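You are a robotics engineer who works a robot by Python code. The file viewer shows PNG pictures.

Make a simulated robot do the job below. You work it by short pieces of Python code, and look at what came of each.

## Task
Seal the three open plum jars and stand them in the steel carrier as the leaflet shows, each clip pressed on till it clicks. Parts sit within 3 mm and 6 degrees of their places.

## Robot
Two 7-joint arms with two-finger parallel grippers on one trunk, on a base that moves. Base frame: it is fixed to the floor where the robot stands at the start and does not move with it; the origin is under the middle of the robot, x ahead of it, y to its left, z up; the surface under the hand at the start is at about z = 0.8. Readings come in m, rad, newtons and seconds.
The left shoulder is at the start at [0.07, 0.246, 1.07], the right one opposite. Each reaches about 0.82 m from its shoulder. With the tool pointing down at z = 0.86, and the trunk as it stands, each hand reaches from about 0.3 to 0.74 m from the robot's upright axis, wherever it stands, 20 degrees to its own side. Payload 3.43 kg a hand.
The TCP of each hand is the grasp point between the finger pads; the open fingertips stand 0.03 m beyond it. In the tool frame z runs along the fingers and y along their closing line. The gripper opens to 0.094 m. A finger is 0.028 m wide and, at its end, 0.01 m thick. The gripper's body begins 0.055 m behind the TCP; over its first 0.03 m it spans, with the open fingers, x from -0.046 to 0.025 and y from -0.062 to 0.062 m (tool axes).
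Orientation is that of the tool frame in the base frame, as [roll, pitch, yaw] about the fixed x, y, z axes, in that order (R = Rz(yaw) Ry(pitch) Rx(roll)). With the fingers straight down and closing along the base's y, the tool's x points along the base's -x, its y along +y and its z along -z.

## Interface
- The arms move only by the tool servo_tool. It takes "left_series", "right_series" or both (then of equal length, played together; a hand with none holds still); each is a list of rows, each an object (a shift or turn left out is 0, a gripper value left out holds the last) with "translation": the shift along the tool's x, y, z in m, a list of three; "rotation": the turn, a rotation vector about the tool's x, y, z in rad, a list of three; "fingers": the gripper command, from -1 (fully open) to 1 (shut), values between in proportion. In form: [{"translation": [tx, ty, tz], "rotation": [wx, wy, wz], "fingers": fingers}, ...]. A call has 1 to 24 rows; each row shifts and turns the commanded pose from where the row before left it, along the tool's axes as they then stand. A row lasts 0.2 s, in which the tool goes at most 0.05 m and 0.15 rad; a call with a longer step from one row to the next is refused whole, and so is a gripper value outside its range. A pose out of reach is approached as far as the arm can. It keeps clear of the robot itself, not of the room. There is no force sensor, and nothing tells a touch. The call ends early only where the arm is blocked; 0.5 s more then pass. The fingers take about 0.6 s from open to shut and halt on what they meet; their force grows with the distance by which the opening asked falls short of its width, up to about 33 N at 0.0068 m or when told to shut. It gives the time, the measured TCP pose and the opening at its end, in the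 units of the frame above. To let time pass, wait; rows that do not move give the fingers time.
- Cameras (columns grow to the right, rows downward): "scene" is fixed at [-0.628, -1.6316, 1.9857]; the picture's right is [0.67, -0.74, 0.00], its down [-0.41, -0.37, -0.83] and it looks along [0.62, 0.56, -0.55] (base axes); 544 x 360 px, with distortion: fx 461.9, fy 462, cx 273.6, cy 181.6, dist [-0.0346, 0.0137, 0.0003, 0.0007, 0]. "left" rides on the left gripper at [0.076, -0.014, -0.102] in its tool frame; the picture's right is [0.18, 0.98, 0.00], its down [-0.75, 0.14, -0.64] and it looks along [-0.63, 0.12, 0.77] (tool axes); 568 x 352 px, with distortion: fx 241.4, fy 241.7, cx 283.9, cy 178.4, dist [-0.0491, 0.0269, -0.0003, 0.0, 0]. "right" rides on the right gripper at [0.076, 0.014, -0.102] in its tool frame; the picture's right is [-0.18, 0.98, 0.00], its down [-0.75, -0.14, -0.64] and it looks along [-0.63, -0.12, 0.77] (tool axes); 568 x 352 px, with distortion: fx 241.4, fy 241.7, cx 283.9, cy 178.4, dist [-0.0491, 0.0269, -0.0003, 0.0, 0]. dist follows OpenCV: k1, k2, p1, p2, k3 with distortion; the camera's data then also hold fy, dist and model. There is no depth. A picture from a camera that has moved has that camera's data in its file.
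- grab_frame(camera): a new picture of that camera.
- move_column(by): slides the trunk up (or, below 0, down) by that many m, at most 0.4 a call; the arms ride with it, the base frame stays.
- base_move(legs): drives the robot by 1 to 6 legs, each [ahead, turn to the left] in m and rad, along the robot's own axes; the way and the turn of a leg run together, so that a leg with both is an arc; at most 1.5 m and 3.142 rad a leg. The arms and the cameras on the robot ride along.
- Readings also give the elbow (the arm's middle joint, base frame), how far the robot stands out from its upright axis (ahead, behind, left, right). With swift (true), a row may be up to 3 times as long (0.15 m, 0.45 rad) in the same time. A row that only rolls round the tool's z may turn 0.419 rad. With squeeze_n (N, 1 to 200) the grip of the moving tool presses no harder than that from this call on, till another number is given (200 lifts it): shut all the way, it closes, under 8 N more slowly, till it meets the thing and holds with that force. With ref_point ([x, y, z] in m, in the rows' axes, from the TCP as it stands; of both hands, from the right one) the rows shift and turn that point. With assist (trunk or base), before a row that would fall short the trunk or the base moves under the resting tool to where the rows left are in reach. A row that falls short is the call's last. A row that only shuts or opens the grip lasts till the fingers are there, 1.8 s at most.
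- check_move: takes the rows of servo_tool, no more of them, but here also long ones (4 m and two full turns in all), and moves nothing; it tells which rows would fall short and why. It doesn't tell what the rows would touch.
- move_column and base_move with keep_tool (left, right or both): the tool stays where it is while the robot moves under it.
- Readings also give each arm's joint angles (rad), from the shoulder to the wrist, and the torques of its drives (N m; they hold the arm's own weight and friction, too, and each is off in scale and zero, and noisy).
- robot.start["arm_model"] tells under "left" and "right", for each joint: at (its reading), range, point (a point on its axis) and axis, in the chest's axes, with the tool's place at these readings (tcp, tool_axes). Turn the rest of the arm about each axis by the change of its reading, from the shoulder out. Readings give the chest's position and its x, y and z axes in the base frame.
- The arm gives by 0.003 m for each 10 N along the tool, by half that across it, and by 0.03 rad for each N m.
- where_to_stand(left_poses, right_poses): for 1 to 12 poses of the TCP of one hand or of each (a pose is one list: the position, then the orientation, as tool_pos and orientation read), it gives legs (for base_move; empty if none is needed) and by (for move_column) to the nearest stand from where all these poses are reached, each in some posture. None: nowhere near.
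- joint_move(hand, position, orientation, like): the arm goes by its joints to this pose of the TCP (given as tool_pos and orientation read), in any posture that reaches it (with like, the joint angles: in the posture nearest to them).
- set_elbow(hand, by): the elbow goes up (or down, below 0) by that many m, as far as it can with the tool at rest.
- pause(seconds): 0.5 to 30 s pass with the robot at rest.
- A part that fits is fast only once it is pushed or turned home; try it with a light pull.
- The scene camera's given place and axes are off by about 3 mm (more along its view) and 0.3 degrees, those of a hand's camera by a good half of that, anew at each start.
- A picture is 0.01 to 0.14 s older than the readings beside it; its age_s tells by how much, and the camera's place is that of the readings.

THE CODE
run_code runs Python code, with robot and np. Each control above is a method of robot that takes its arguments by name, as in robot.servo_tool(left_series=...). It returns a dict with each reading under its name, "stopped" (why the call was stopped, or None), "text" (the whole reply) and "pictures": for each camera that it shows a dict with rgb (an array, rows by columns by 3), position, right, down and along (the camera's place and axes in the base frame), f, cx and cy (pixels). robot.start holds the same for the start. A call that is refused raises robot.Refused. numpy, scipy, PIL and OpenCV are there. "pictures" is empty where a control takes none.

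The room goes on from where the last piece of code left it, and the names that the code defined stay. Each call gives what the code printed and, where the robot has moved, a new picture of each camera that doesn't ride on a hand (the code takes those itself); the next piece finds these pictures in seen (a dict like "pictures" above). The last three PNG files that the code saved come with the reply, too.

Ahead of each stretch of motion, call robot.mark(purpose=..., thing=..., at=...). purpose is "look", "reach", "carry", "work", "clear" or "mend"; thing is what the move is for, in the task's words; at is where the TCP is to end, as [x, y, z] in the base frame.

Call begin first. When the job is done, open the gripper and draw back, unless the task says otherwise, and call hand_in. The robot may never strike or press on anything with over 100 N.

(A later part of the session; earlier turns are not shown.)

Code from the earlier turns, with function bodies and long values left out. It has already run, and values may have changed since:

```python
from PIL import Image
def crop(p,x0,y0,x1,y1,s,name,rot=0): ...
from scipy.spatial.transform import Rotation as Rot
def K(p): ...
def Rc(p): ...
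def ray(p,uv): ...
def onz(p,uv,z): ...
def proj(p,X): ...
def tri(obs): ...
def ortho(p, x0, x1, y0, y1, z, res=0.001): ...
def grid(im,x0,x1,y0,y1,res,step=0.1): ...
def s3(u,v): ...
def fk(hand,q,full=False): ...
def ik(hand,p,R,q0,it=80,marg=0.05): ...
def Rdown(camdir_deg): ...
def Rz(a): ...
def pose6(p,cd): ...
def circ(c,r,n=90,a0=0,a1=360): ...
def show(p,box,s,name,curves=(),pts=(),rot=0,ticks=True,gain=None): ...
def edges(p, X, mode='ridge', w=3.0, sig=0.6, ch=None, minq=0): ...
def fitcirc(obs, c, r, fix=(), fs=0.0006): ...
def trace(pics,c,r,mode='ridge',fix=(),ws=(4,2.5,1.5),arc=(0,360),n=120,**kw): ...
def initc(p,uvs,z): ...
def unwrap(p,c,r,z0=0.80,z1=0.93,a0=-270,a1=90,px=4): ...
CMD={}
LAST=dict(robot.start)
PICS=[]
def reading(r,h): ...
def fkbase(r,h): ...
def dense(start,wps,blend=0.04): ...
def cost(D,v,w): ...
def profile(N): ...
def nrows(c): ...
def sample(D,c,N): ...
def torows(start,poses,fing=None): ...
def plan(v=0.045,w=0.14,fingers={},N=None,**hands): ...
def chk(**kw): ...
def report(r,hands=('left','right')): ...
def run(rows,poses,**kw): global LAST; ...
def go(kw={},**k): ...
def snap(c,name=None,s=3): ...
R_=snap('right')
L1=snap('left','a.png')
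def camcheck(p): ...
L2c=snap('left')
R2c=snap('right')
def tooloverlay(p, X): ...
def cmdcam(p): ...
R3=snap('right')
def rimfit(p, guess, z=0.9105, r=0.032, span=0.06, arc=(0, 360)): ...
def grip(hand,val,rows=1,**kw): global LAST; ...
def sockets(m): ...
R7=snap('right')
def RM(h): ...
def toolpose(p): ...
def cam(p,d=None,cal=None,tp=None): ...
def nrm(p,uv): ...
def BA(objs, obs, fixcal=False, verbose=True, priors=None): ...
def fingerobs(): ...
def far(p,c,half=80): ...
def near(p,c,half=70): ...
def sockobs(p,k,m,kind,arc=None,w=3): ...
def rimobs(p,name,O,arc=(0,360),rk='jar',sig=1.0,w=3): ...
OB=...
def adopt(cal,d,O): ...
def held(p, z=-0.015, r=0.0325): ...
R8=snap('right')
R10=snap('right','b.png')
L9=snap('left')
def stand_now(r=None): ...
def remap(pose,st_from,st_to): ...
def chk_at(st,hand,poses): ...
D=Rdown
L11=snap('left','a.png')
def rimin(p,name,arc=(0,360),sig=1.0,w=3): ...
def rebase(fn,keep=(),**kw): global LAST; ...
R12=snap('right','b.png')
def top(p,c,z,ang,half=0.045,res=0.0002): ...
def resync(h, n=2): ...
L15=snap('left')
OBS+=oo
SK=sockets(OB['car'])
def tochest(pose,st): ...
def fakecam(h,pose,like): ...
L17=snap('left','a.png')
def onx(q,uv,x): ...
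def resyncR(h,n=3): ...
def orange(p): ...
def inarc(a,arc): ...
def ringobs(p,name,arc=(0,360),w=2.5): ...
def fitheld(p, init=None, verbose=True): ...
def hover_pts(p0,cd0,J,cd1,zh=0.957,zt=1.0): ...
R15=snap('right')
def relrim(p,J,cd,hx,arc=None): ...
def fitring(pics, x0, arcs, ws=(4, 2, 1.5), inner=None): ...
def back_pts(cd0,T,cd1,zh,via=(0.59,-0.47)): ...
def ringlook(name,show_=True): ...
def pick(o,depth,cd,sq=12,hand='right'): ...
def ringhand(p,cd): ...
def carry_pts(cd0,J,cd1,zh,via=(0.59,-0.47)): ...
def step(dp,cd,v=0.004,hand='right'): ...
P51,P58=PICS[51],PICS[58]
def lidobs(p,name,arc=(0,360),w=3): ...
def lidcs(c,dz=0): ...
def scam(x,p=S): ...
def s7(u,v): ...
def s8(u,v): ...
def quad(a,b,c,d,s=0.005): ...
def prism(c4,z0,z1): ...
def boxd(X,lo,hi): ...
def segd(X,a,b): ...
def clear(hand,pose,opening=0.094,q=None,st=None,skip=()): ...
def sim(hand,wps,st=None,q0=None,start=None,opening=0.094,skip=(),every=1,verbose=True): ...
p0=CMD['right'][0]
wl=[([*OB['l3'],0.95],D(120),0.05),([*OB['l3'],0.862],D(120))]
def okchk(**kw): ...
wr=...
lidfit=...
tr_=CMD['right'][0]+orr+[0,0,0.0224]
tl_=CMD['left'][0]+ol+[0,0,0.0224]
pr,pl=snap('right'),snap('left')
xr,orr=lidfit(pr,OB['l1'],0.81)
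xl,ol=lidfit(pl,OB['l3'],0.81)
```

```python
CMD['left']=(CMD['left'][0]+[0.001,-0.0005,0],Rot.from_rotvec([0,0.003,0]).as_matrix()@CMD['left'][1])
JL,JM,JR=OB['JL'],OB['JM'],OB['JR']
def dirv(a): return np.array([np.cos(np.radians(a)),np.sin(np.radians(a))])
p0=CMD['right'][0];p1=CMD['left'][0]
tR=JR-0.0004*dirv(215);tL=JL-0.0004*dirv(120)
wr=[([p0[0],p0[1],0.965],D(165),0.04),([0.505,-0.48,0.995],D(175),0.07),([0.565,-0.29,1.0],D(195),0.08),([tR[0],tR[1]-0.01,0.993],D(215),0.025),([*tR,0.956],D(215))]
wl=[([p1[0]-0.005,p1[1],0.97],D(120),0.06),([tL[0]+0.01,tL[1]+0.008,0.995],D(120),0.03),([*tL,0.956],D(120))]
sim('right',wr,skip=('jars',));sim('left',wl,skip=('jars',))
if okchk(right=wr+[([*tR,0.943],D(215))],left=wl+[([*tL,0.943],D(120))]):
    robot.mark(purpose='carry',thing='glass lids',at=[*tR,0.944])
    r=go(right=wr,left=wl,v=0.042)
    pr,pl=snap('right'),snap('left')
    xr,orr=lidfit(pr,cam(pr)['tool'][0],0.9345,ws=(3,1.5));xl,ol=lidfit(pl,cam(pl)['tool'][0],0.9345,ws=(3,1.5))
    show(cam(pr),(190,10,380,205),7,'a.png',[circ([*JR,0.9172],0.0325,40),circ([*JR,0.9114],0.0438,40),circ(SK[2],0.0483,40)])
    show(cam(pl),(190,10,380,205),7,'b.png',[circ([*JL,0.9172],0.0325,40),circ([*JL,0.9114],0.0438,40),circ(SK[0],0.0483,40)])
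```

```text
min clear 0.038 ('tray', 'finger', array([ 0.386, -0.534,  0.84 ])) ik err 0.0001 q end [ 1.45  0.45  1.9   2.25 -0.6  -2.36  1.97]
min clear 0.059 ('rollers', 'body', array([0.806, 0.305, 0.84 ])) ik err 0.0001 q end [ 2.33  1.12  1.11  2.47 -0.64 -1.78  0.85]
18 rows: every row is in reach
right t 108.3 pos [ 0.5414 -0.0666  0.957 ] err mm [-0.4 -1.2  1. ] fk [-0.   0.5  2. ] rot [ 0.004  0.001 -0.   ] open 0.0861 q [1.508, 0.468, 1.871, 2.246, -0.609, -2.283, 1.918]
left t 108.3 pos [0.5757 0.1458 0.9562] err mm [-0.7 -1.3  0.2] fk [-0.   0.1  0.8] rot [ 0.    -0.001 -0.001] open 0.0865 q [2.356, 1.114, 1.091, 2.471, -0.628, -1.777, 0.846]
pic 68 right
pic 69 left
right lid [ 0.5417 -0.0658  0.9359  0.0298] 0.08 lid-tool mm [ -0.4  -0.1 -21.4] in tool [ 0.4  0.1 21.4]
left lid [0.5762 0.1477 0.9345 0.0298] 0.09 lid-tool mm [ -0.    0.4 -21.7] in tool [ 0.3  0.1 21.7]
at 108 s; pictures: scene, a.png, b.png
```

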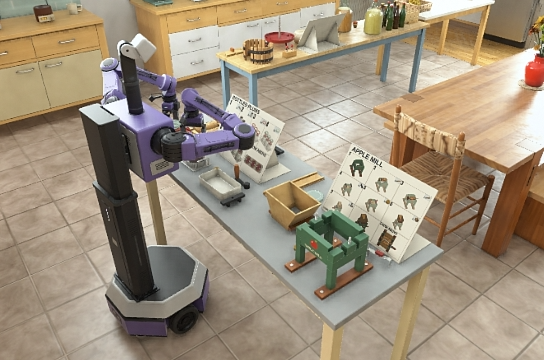

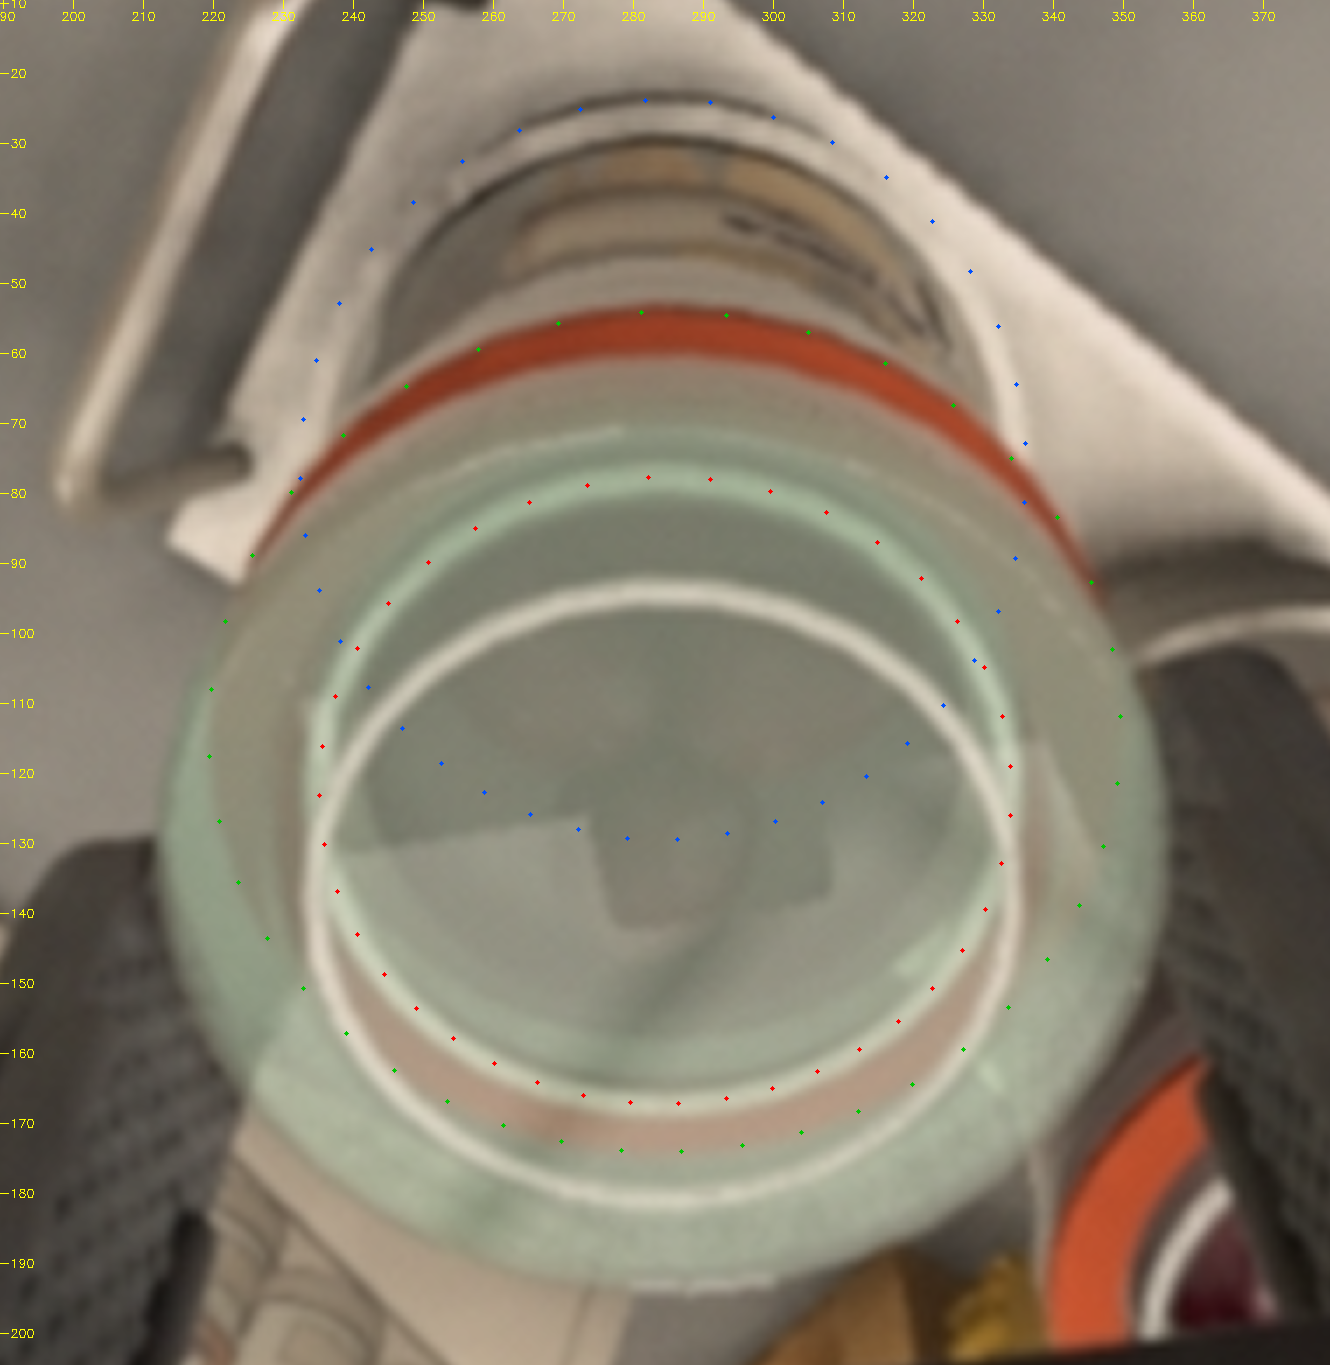

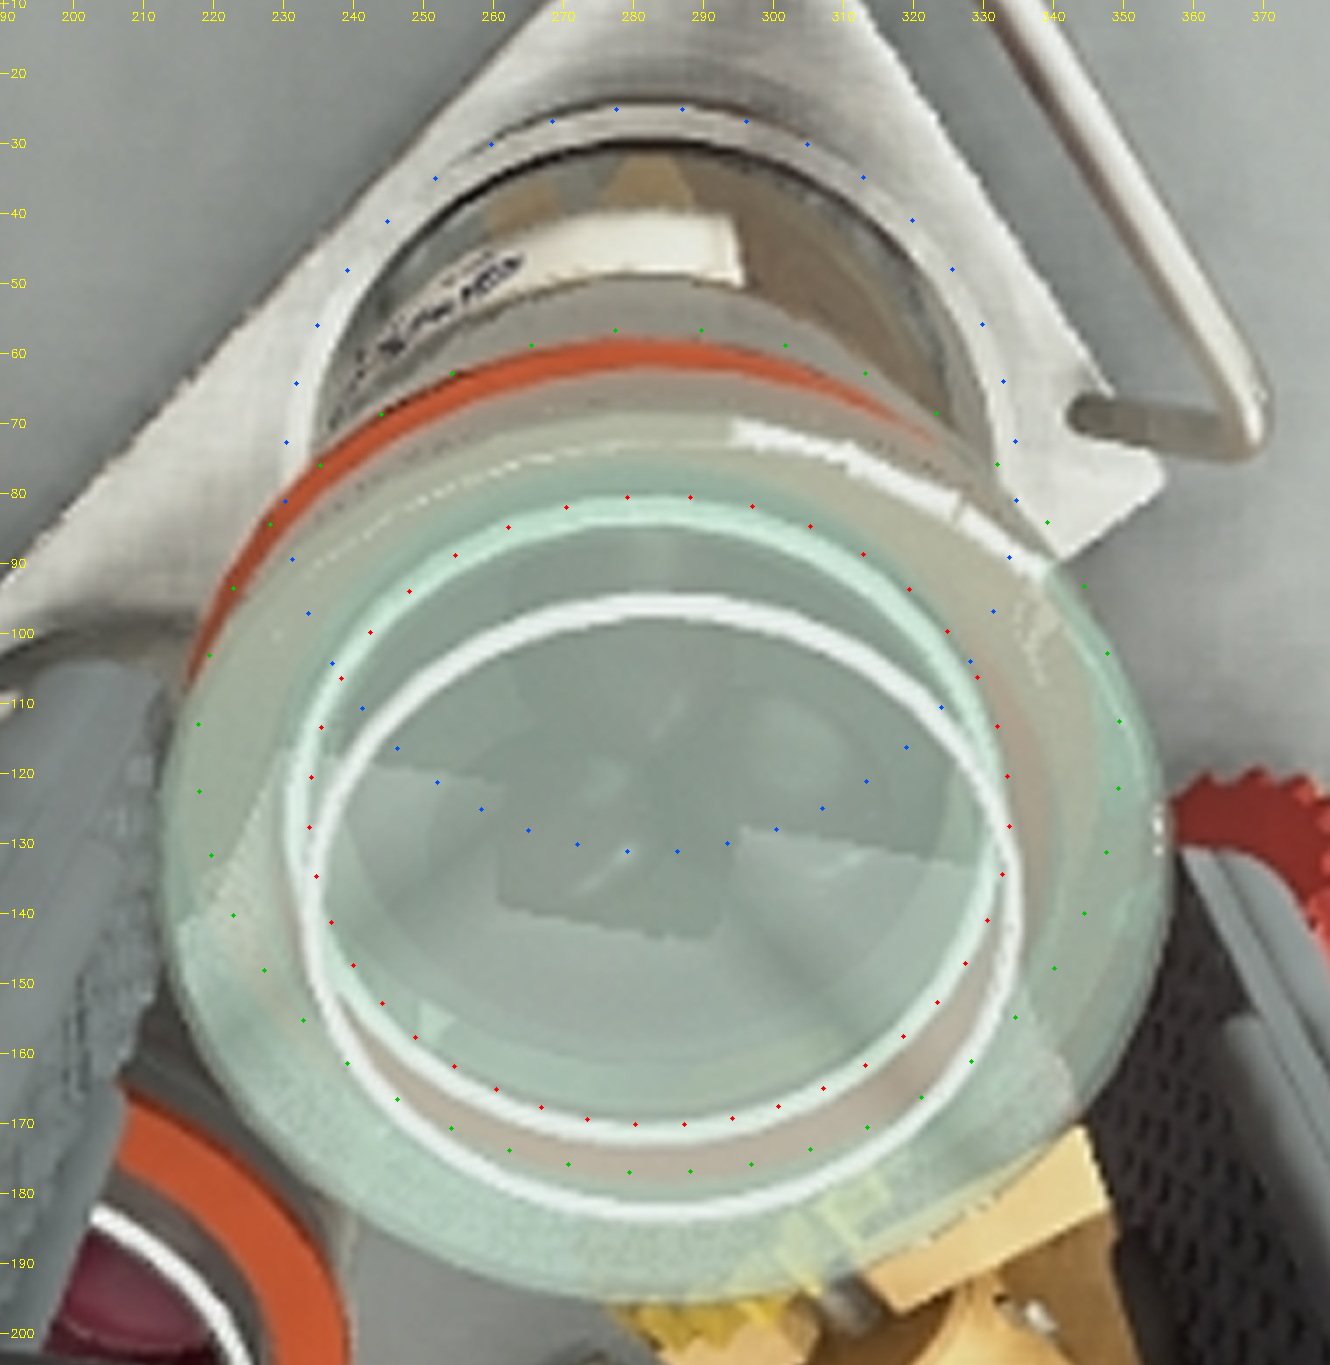

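```python
def rimthru(p,J,cd,zfix=0.9172):
    q=cam(p);x=np.array([*J,zfix,0.0325])
    for w in (4,2,1.5):
        ob=[(q,edges(q,circ(x[:3],x[3],40,*a),'ridge',w,sig=1.0,ch=[0,1,0])[0]) for a in [(cd-70,cd+70),(cd+130,cd+230)]]
        x,e=fitcirc(ob,x[:3],x[3],'r')
    xz,_=fitcirc(ob,[*x[:2],zfix],0.0325,'rz')
    print(p['cam'],'rim free z',x[:3],round(e*1e3,2),'fixed z',xz[:2]);return 0.5*(x[:3]+xz[:3])
def sockfit(p,k,cd):
    q=cam(p);xo=trace([q],SK[k],0.0483,'down',fix='zr',arc=(cd-45,cd+45),ws=(3,1.5),n=50)[0];xi=trace([q],SK[k],0.0448,'up',fix='zr',arc=(cd-80,cd+80),ws=(3,1.5),n=80)[0]
    print('socket outer',xo[:2],'inner',xi[:2]);return xo,xi
jr=rimthru(pr,JR,226-21);jl=rimthru(pl,JL,130)
print('right',np.round((jr-xr)*1e3,1),'left',np.round((jl-xl)*1e3,1))
sockfit(pr,2,205);xo,xi=sockfit(pl,0,130)
show(cam(pl),(215,10,355,100),11,'a.png',[circ(xo[:3],0.0483,60),circ(xi[:3],0.0448,60),circ([*jl[:2],0.806],0.0412,60)])
```

```text
right rim free z [ 0.5419 -0.0656  0.917 ] 0.09 fixed z [ 0.5418 -0.0656]
left rim free z [0.5763 0.1454 0.9167] 0.11 fixed z [0.5761 0.1456]
right [  0.2   0.2 -18.8] left [ -0.1  -2.1 -17.6]
socket outer [ 0.5416 -0.0655] inner [ 0.5407 -0.0656]
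socket outer [0.5753 0.1477] inner [0.5747 0.1482]
at 108 s; pictures: a.png
```

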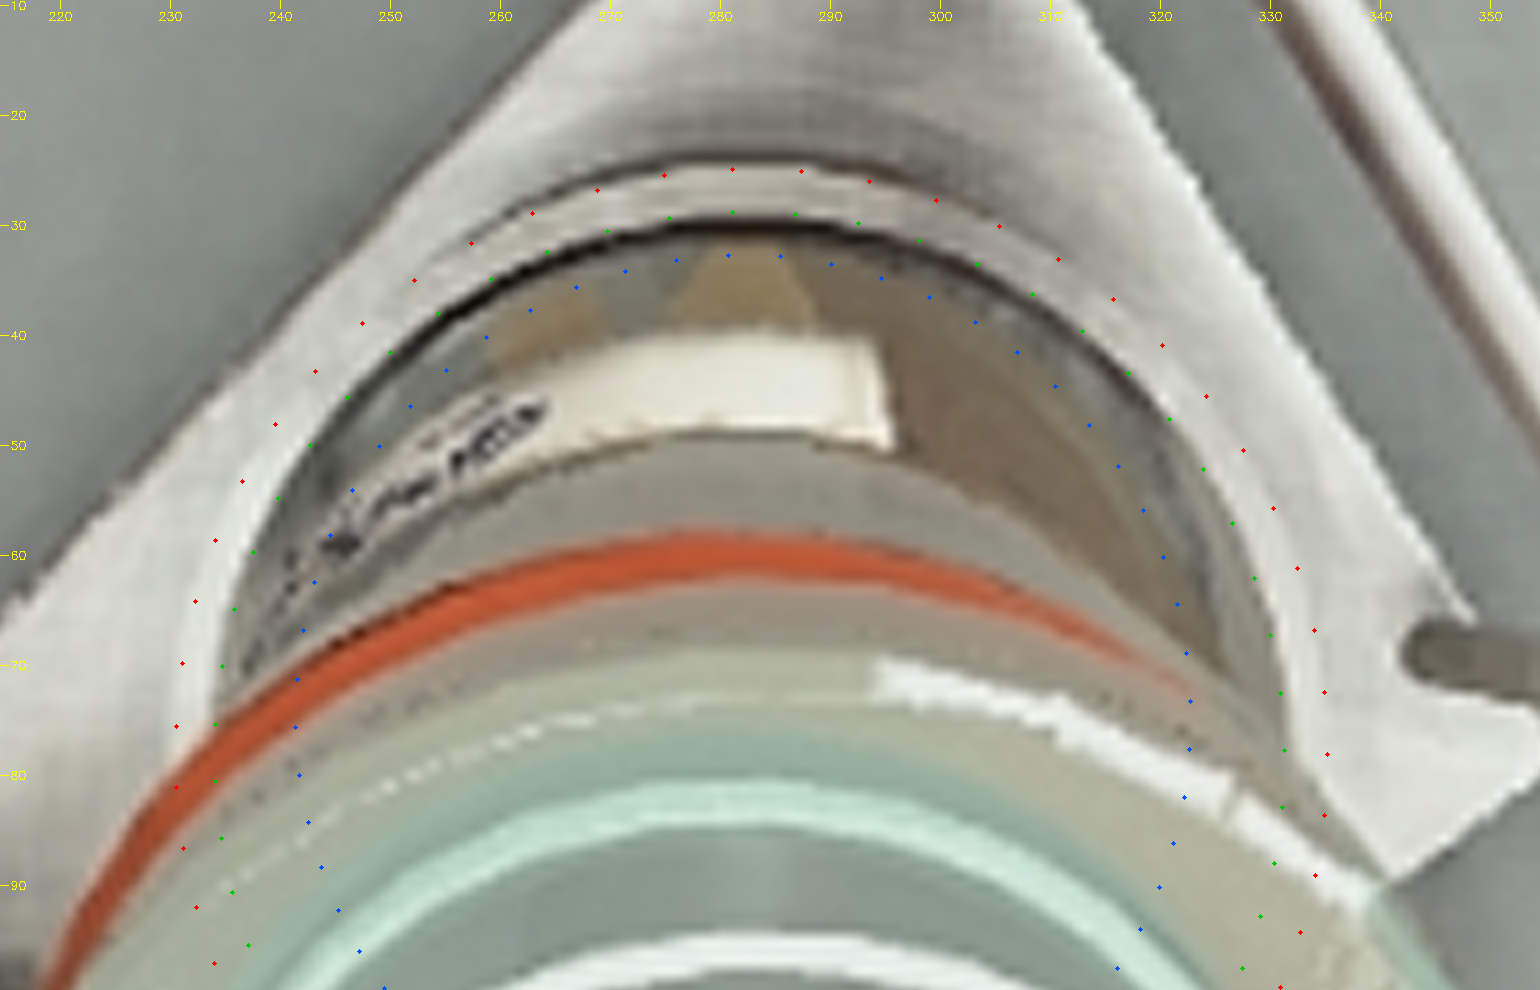

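```python
def rimthruobs(p,name,cd):
    q=cam(p);g=lambda O:np.r_[O[name][:2],O['jarin'][0],O['jar'][1]];x=g(OB)
    return ('c',p,g,np.vstack([edges(q,circ(x[:3],x[3],30,*a),'ridge',3.5,sig=1.0,ch=[0,1,0])[0] for a in [(cd-70,cd+70),(cd+130,cd+230)]]),0.3)
def sockin(p,k,arc,w=2.5):
    q=cam(p);c=sockets(OB['car'])[k]
    return ('c',p,lambda O:np.r_[sockets(O['car'])[k],O['sin'][0]],edges(q,circ(c,OB['sin'][0],50,*arc),'up',w,minq=8)[0],0.35)
OB['sin']=np.array([0.0446]);OB['jarin']=np.array([0.917]);OB['JL0']=np.array([0.5762,0.147]);OB['JL']=np.array([0.5762,0.1462])
base=[o for o in OBS if not(o[0]=='c' and abs(o[2](OB)[3]-OB['lidw'][1])<1e-6)]
oo=[rimin(L17,'JL0',(-80,120)),rimin(L17,'JM',(-40,80)),rimin(R15,'JL0',(-60,170)),rimin(PICS[49],'JL'),rimin(PICS[50],'JL',(-80,120)),rimthruobs(pl,'JL',130),rimthruobs(pr,'JR',205),
 rimin(PICS[57],'JM'),rimin(PICS[53],'JM'),rimin(PICS[63],'JR'),rimin(PICS[60],'JR',(-60,130)),
 sockin(pl,0,(55,205)),sockin(pr,2,(140,270)),sockin(R15,0,(170,290)),sockin(PICS[49],0,(170,290)),sockin(PICS[57],1,(160,280)),sockin(PICS[53],1,(160,280)),sockin(PICS[63],2,(140,270)),sockin(L15,0,(160,330)),sockin(L9,1,(10,160)),sockin(R8,2,(-10,140))]
oo+=[lidobs(R12,'l2'),lidobs(P51,'l2',(100,300)),lidobs(P58,'l2',(-70,100)),lidobs(L17,'l3'),lidobs(L11,'l3'),lidobs(L1,'l3'),lidobs(L2c,'l3'),lidobs(PICS[65],'l3'),lidobs(R_,'l1'),lidobs(R10,'l1'),lidobs(R7,'l1'),lidobs(R2c,'l1'),lidobs(R3,'l1'),lidobs(PICS[64],'l1')]
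oo=[o for o in oo if len(o[3])>3]
keys=['car','jar','lidw','A0','A','C','B','l1','l2','l3','nl','fl','nr','fr','jarin','JM','JR','JL','JL0','sin']
cal,d,O=BA({k:OB[k] for k in keys},base+oo)
s_=sockets(O['car']);print('offsets mm',[np.round((O[n]-s_[k][:2])*1e3,1) for n,k in [('JL0',0),('JL',0),('JM',1),('JR',2)]])
```

```text
cost 125.36096236775262 cal {'left': array([ 0.6, -0.6,  0.3, -3.3, -0.1,  1.4]), 'right': array([ 0.6, -0.2, -1.5, -0.2, -1.7, -1.2])}
car [0.558  0.0412 1.4111 0.108  0.8315 0.0454 0.0485] +- [0.2 0.2 1.1 0.1 0.5 0.1 0.1]
jar [0.9118 0.0323] +- [0.4 0.1]
lidw [0.8103 0.0299] +- [0.5 0.1]
A0 [0.6615 0.3003] +- [0.4 0.4]
A [0.5841 0.3256] +- [0.4 0.4]
C [ 0.3844 -0.6611] +- [0.4 0.4]
B [0.9373 0.2308] +- [0.4 0.4]
l1 [ 0.385  -0.5333] +- [0.4 0.3]
l2 [ 0.7036 -0.6638] +- [0.5 0.6]
l3 [0.8054 0.3055] +- [0.4 0.3]
nl [0.5338 0.2114 0.8022] +- [0.5 0.5 1.4]
fl [0.6339 0.1954 0.8052] +- [1.4 1.2 4.7]
nr [ 0.4814 -0.1138  0.8047] +- [0.9 1.  2.5]
fr [ 0.5827 -0.1264  0.8057] +- [0.6 0.5 1.2]
jarin [0.9181] +- [0.4]
JM [0.5584 0.0417] +- [0.2 0.2]
JR [ 0.541 -0.066] +- [0.3 0.3]
JL [0.5759 0.146 ] +- [0.3 0.2]
JL0 [0.5762 0.1465] +- [0.3 0.3]
sin [0.0453] +- [0.1]
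res [(9, 'tpt', 0.37), (11, 'tpt', 0.44), (0, 'pt', 0.04), (20, 'pt', 0.25), (0, 'pt', 0.18), (3, 'pt', 0.19), (1, 'pt', 0.57), (21, 'pt', 0.03), (1, 'pt', 1.07), (21, 'pt', 1.45), (0, 'pt', 0.41), (0, 'c', 0.06), (0, 'c', 0.11), (0, 'c', 0.03), (3, 'c', 0.06), (1, 'c', 0.07), (1, 'c', 0.15), (1, 'c', 0.1), (21, 'c', 0.06), (21, 'c', 0.05), (21, 'c', 0.04), (21, 'c', 0.11), (20, 'c', 0.07), (20, 'c', 0.04), (0, 'c', 0.12), (3, 'c', 0.12), (15, 'c', 0.16), (17, 'c', 0.2), (18, 'c', 0.15), (1, 'c', 0.07), (4, 'c', 0.1), (11, 'c', 0.11), (13, 'c', 0.19), (22, 'c', 0.08), (22, 'c', 0.05), (24, 'c', 0.1), (30, 'c', 0.09), (30, 'c', 0.07), (27, 'c', 0.16), (27, 'c', 0.07), (28, 'c', 0.05), (30, 'c', 0.06), (30, 'c', 0.13), (26, 'c', 0.09), (30, 'pt', 0.31), (26, 'pt', 0.77), (35, 'c', 0.32), (31, 'c', 0.08), (31, 'c', 0.09), (31, 'c', 0.08), (33, 'c', 0.14), (31, 'c', 0.11), (37, 'c', 0.06), (37, 'c', 0.09), (40, 'c', 0.2), (49, 'c', 0.1), (50, 'c', 0.07), (69, 'c', 0.16), (68, 'c', 0.12), (57, 'c', 0.13), (53, 'c', 0.13), (63, 'c', 0.13), (60, 'c', 0.19), (69, 'c', 0.09), (68, 'c', 0.08), (40, 'c', 0.06), (49, 'c', 0.12), (57, 'c', 0.12), (53, 'c', 0.16), (63, 'c', 0.08), (35, 'c', 0.06), (27, 'c', 0.24), (22, 'c', 0.18), (32, 'c', 0.13), (51, 'c', 0.1), (58, 'c', 0.07), (37, 'c', 0.11), (30, 'c', 0.09), (3, 'c', 0.1), (9, 'c', 0.17), (65, 'c', 0.11), (1, 'c', 0.08), (26, 'c', 0.1), (21, 'c', 0.09), (11, 'c', 0.07), (13, 'c', 0.11), (64, 'c', 0.12)]
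offsets mm [array([ 1.1, -1.3]), array([ 0.7, -1.8]), array([0.4, 0.5]), array([ 0.2, -0.5])]
at 108 s; pictures: none, as the robot has not moved
```

```python
import inspect
pl=snap('left','l.png',2);pr=snap('right','r.png',2);ps=snap('scene','s.png',2)
print(OB)
```

```text
pic 70 left
pic 71 right
pic 72 scene
{'car': array([0.558 , 0.0409, 1.4119, 0.1079, 0.8313, 0.0455, 0.0484]), 'jar': array([0.9107, 0.0324]), 'lidw': array([0.8099, 0.0298]), 'A0': array([0.6618, 0.3009]), 'A': array([0.5845, 0.3259]), 'C': array([ 0.3848, -0.6614]), 'l1': array([ 0.3851, -0.5334]), 'l3': array([0.8051, 0.3056]), 'nl': array([0.5338, 0.211 , 0.8023]), 'fl': array([0.6341, 0.1956, 0.8039]), 'nr': array([ 0.4815, -0.1141,  0.8046]), 'fr': array([ 0.5829, -0.1266,  0.8056]), 'B': array([0.9377, 0.2304]), 'jarin': array([0.917]), 'JM': array([0.5589, 0.042 ]), 'JR': array([ 0.5415, -0.0656]), 'ring': array([0.8137, 0.0438, 0.0347, 0.0025]), 'r1': array([ 0.6153, -0.5224]), 'r2': array([ 0.7124, -0.5463]), 'r3': array([ 0.8093, -0.5704]), 'JL': array([0.5762, 0.1462]), 'l2': array([ 0.7038, -0.664 ]), 'sin': array([0.0446]), 'JL0': array([0.5762, 0.147 ])}
at 108 s; pictures: l.png, r.png, s.png
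```

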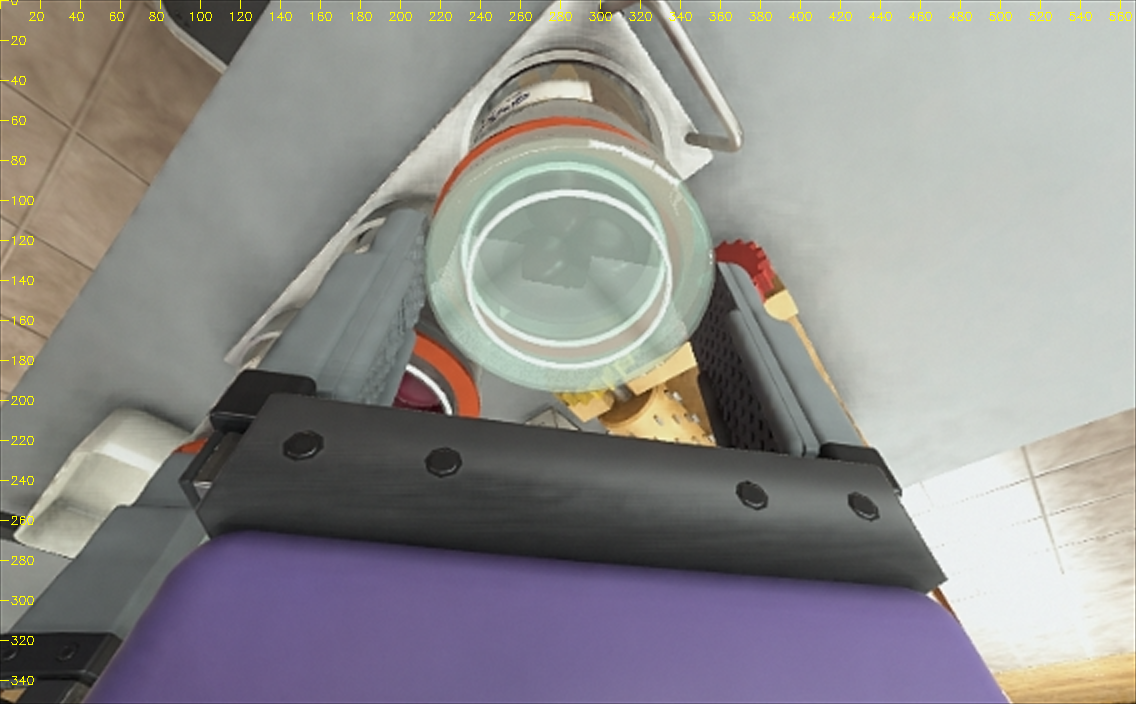

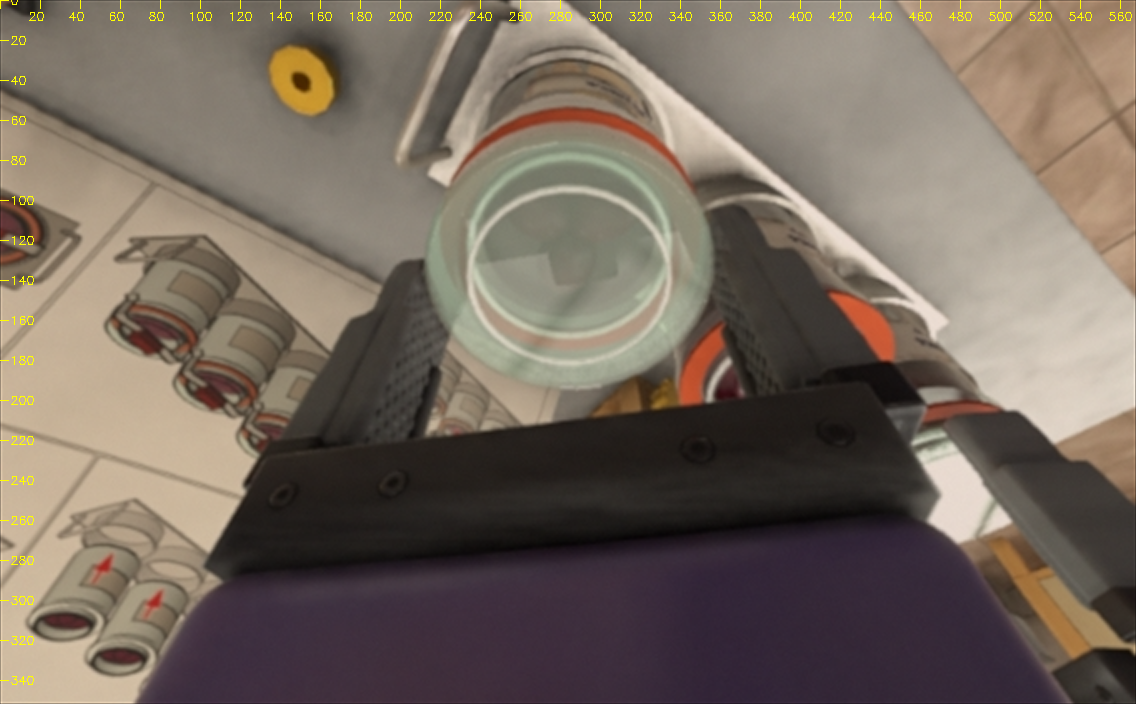

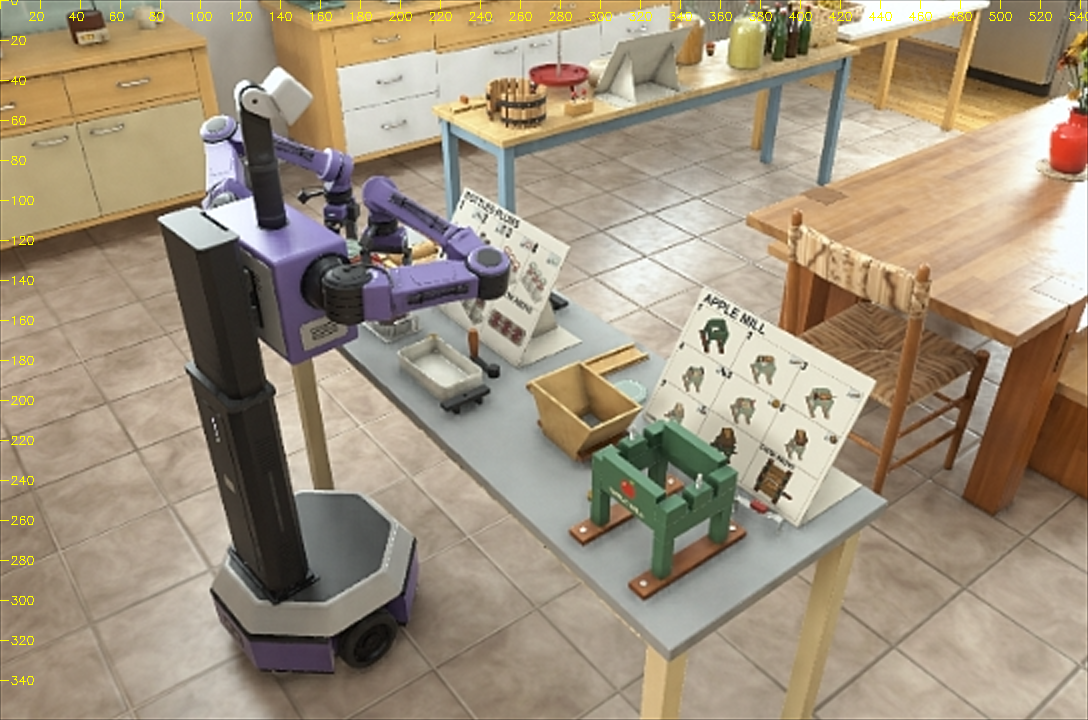

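```python
adopt(cal,d,O);SK=sockets(OB['car']);print(SK)
for p,J,cd in [(pl,OB['JL'],120),(pr,OB['JR'],215)]:
    t=cam(p)['tool'][0]
    L,o=lidfit(p,t[:2],t[2]-0.0216)
    n=rimthru(p,J,cd)
    print('neck-lid',np.round((n-L)*1e3,1))
    show(cam(p),(200,50,370,200),6,p['cam']+'.png',curves=[circ(L,0.0298,40),circ(n,0.0325,40)])
```

```text
[array([0.5751, 0.1478, 0.8315]), array([0.558 , 0.0412, 0.8315]), array([ 0.5408, -0.0655,  0.8315])]
left lid [0.5761 0.1478 0.9349 0.0298] 0.08 lid-tool mm [ -0.2   0.6 -21.4] in tool [ 0.6  0.1 21.4]
left rim free z [0.5762 0.1456 0.9171] 0.11 fixed z [0.5761 0.1456]
neck-lid [  0.   -2.3 -17.8]
right lid [ 0.5414 -0.066   0.9362  0.0298] 0.08 lid-tool mm [ -0.6  -0.3 -21.1] in tool [ 0.7  0.  21.1]
right rim free z [ 0.5417 -0.0658  0.9173] 0.09 fixed z [ 0.5417 -0.0658]
neck-lid [  0.2   0.2 -18.9]
at 108 s; pictures: left.png, right.png
```

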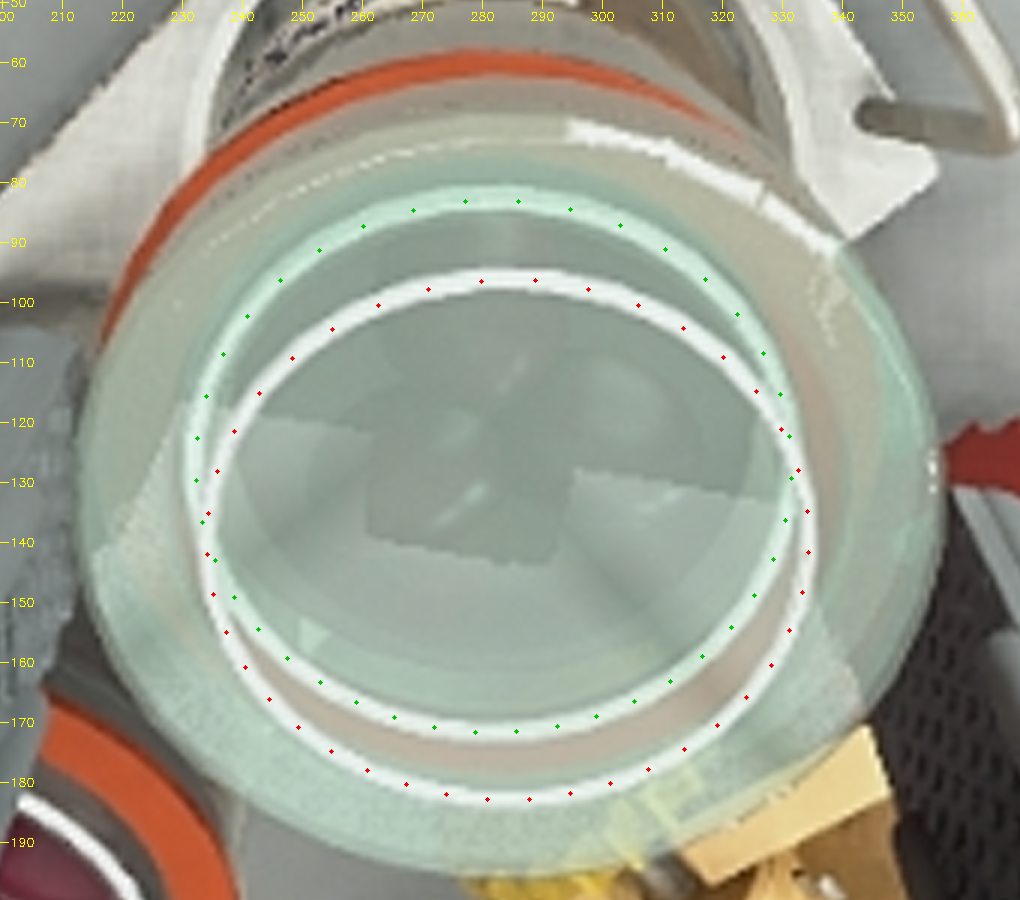

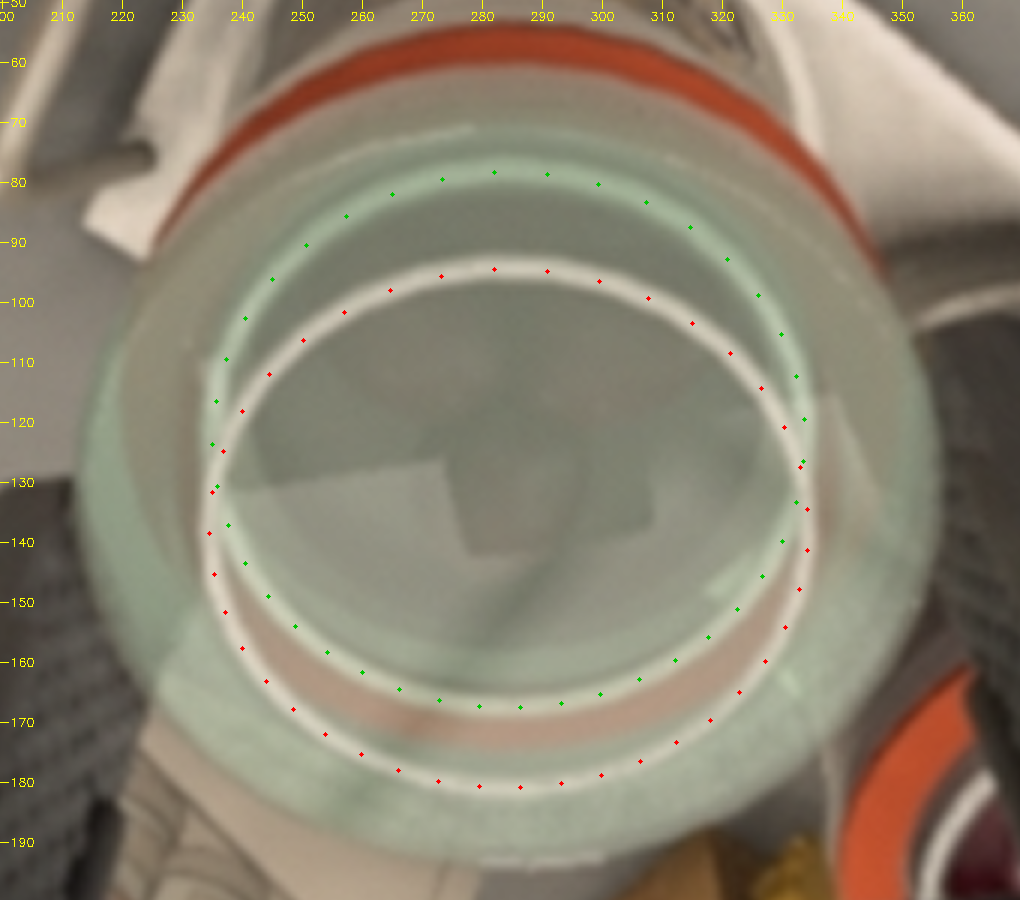

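```python
robot.mark(purpose='carry',thing='glass lids',at=[0.5762,0.1456,0.944])
r=go(left=[(CMD['left'][0]+[0,-0.0025,-0.005],D(120))],right=[(CMD['right'][0]+[0.0002,0.0002,-0.0055],D(215))],v=0.004)
def lidchk(hs=('left','right'),J=None,cds={'left':120,'right':215}):
    out={}
    for h in hs:
        p=snap(h);t=cam(p)['tool'][0]
        L,o=lidfit(p,t[:2],t[2]-0.0213)
        n=rimthru(p,(J if J is not None else OB['JL' if h=='left' else 'JR']),cds[h])
        print(h,'neck-lid',np.round((n-L)*1e3,1));out[h]=(p,L,n)
        show(cam(p),(200,50,370,200),6,p['cam']+'.png',curves=[circ(L,0.0298,24),circ(n,0.0325,24)])
    return out
o_=lidchk()
```

```text
left t 109.2 pos [0.5772 0.144  0.9505] err mm [ 0.8 -0.6 -0.5] fk [-0.  -0.   1.1] rot [ 0.002  0.    -0.001] open 0.0865 q [2.344, 1.103, 1.087, 2.473, -0.649, -1.758, 0.848]
right t 109.2 pos [ 0.542  -0.0651  0.9517] err mm [-0.   0.1  1.2] fk [0.2 0.5 1.9] rot [ 0.002  0.    -0.   ] open 0.0861 q [1.496, 0.468, 1.862, 2.25, -0.632, -2.278, 1.913]
pic 73 left
left lid [0.5766 0.1454 0.9301 0.0298] 0.08 lid-tool mm [ -0.2   0.5 -21.4] in tool [ 0.5  0.1 21.4]
left rim free z [0.5764 0.1454 0.9173] 0.11 fixed z [0.5764 0.1453]
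left neck-lid [ -0.2  -0.  -12.9]
pic 74 right
right lid [ 0.5417 -0.0653  0.9308  0.0298] 0.1 lid-tool mm [ -0.6  -0.3 -21.1] in tool [ 0.7  0.  21.1]
right rim free z [ 0.5415 -0.0655  0.9175] 0.09 fixed z [ 0.5416 -0.0655]
right neck-lid [ -0.1  -0.2 -13.5]
at 109 s; pictures: scene, left.png, right.png
```

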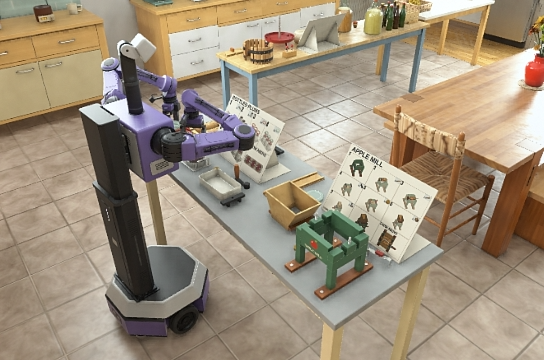

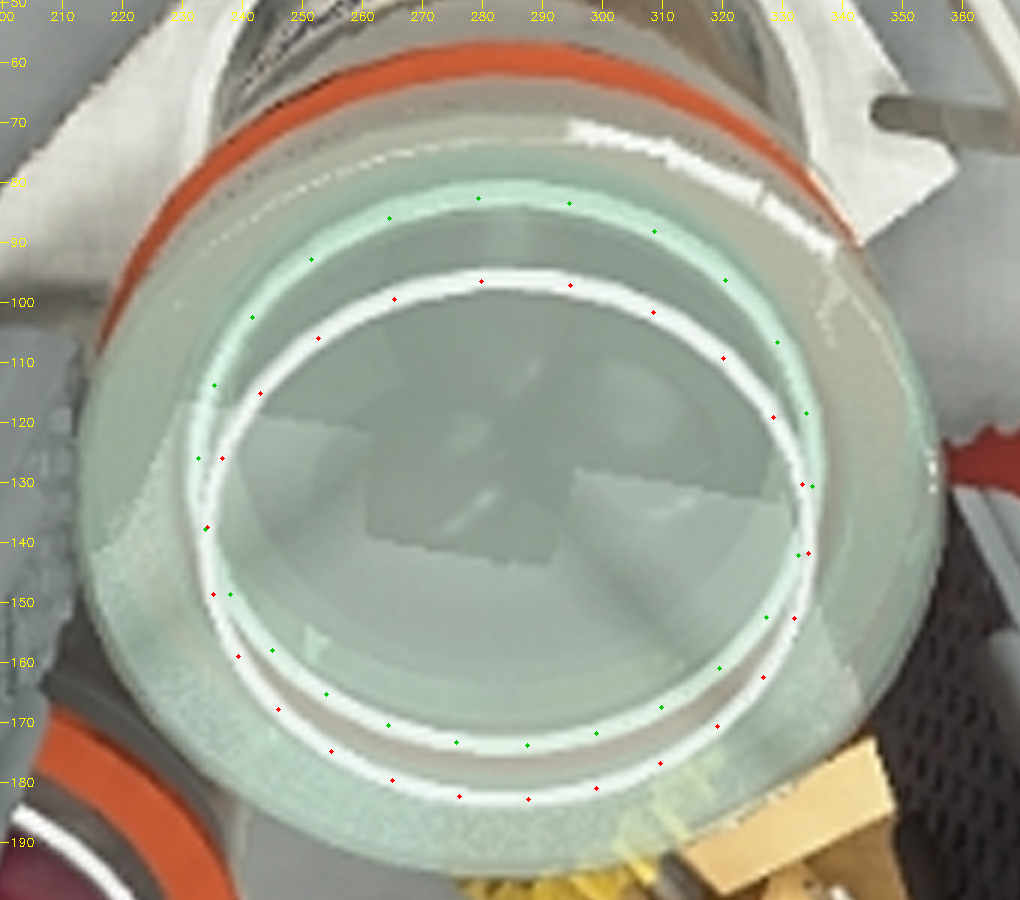

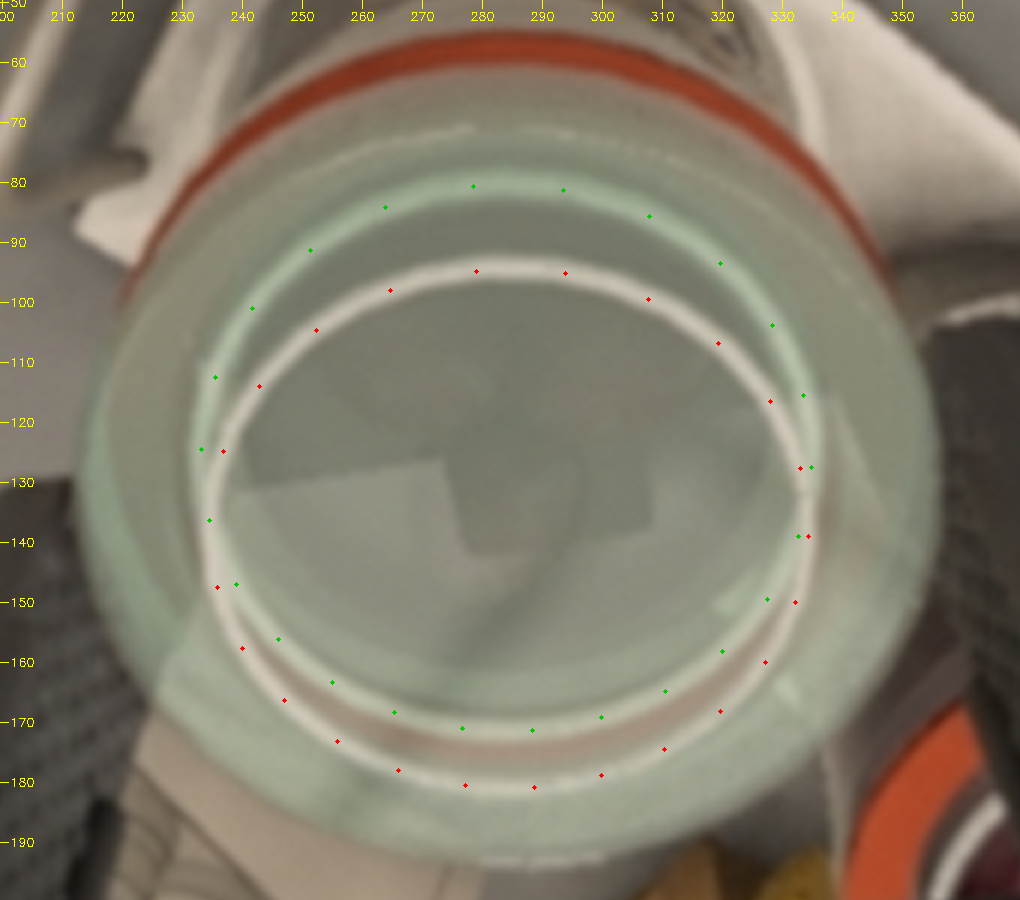

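```python
print(LAST['left_joint torques'],LAST['right_joint torques'])
r=go(left=[(CMD['left'][0]+[-0.0001,0,-0.0100],D(120))],right=[(CMD['right'][0]+[0,0,-0.0105],D(215))],v=0.003)
print(LAST['left_joint torques'],LAST['right_joint torques'])
o_=lidchk()
```

```text
[10.43, -2.52, 6.95, -4.5, -0.12, 0.11, -0.06] [7.91, 0.03, 5.65, -0.67, -0.05, 0.05, -0.1]
left t 110.7 pos [0.577  0.1436 0.9466] err mm [ 0.7 -1.   5.6] fk [-1.   0.2  3.9] rot [-0.    -0.002 -0.002] open 0.0868 q [2.321, 1.105, 1.073, 2.482, -0.696, -1.733, 0.843]
right t 110.7 pos [ 0.5425 -0.065   0.9464] err mm [0.5 0.2 6.4] fk [-0.1  0.9  5.1] rot [ 0.005 -0.003 -0.001] open 0.0862 q [1.457, 0.468, 1.859, 2.255, -0.668, -2.286, 1.915]
[7.42, -3.16, 2.22, -2.99, 0.13, 0.34, -0.04] [5.32, -0.27, 2.98, 0.32, 0.27, 0.27, -0.01]
pic 75 left
left lid [0.5762 0.1449 0.9246 0.0298] 0.09 lid-tool mm [  0.    0.5 -21. ] in tool [ 0.4  0.2 21. ]
left rim free z [0.5765 0.1451 0.9161] 0.08 fixed z [0.576  0.1457]
left neck-lid [ 0.1  0.5 -7.9]
pic 76 right
right lid [ 0.5423 -0.0649  0.9245  0.0298] 0.08 lid-tool mm [ -0.4  -0.2 -21.1] in tool [ 0.5  0.  21.1]
right rim free z [ 0.5418 -0.0654  0.9161] 0.08 fixed z [ 0.5412 -0.0657]
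right neck-lid [-0.8 -0.6 -7.9]
at 111 s; pictures: scene, left.png, right.png
```

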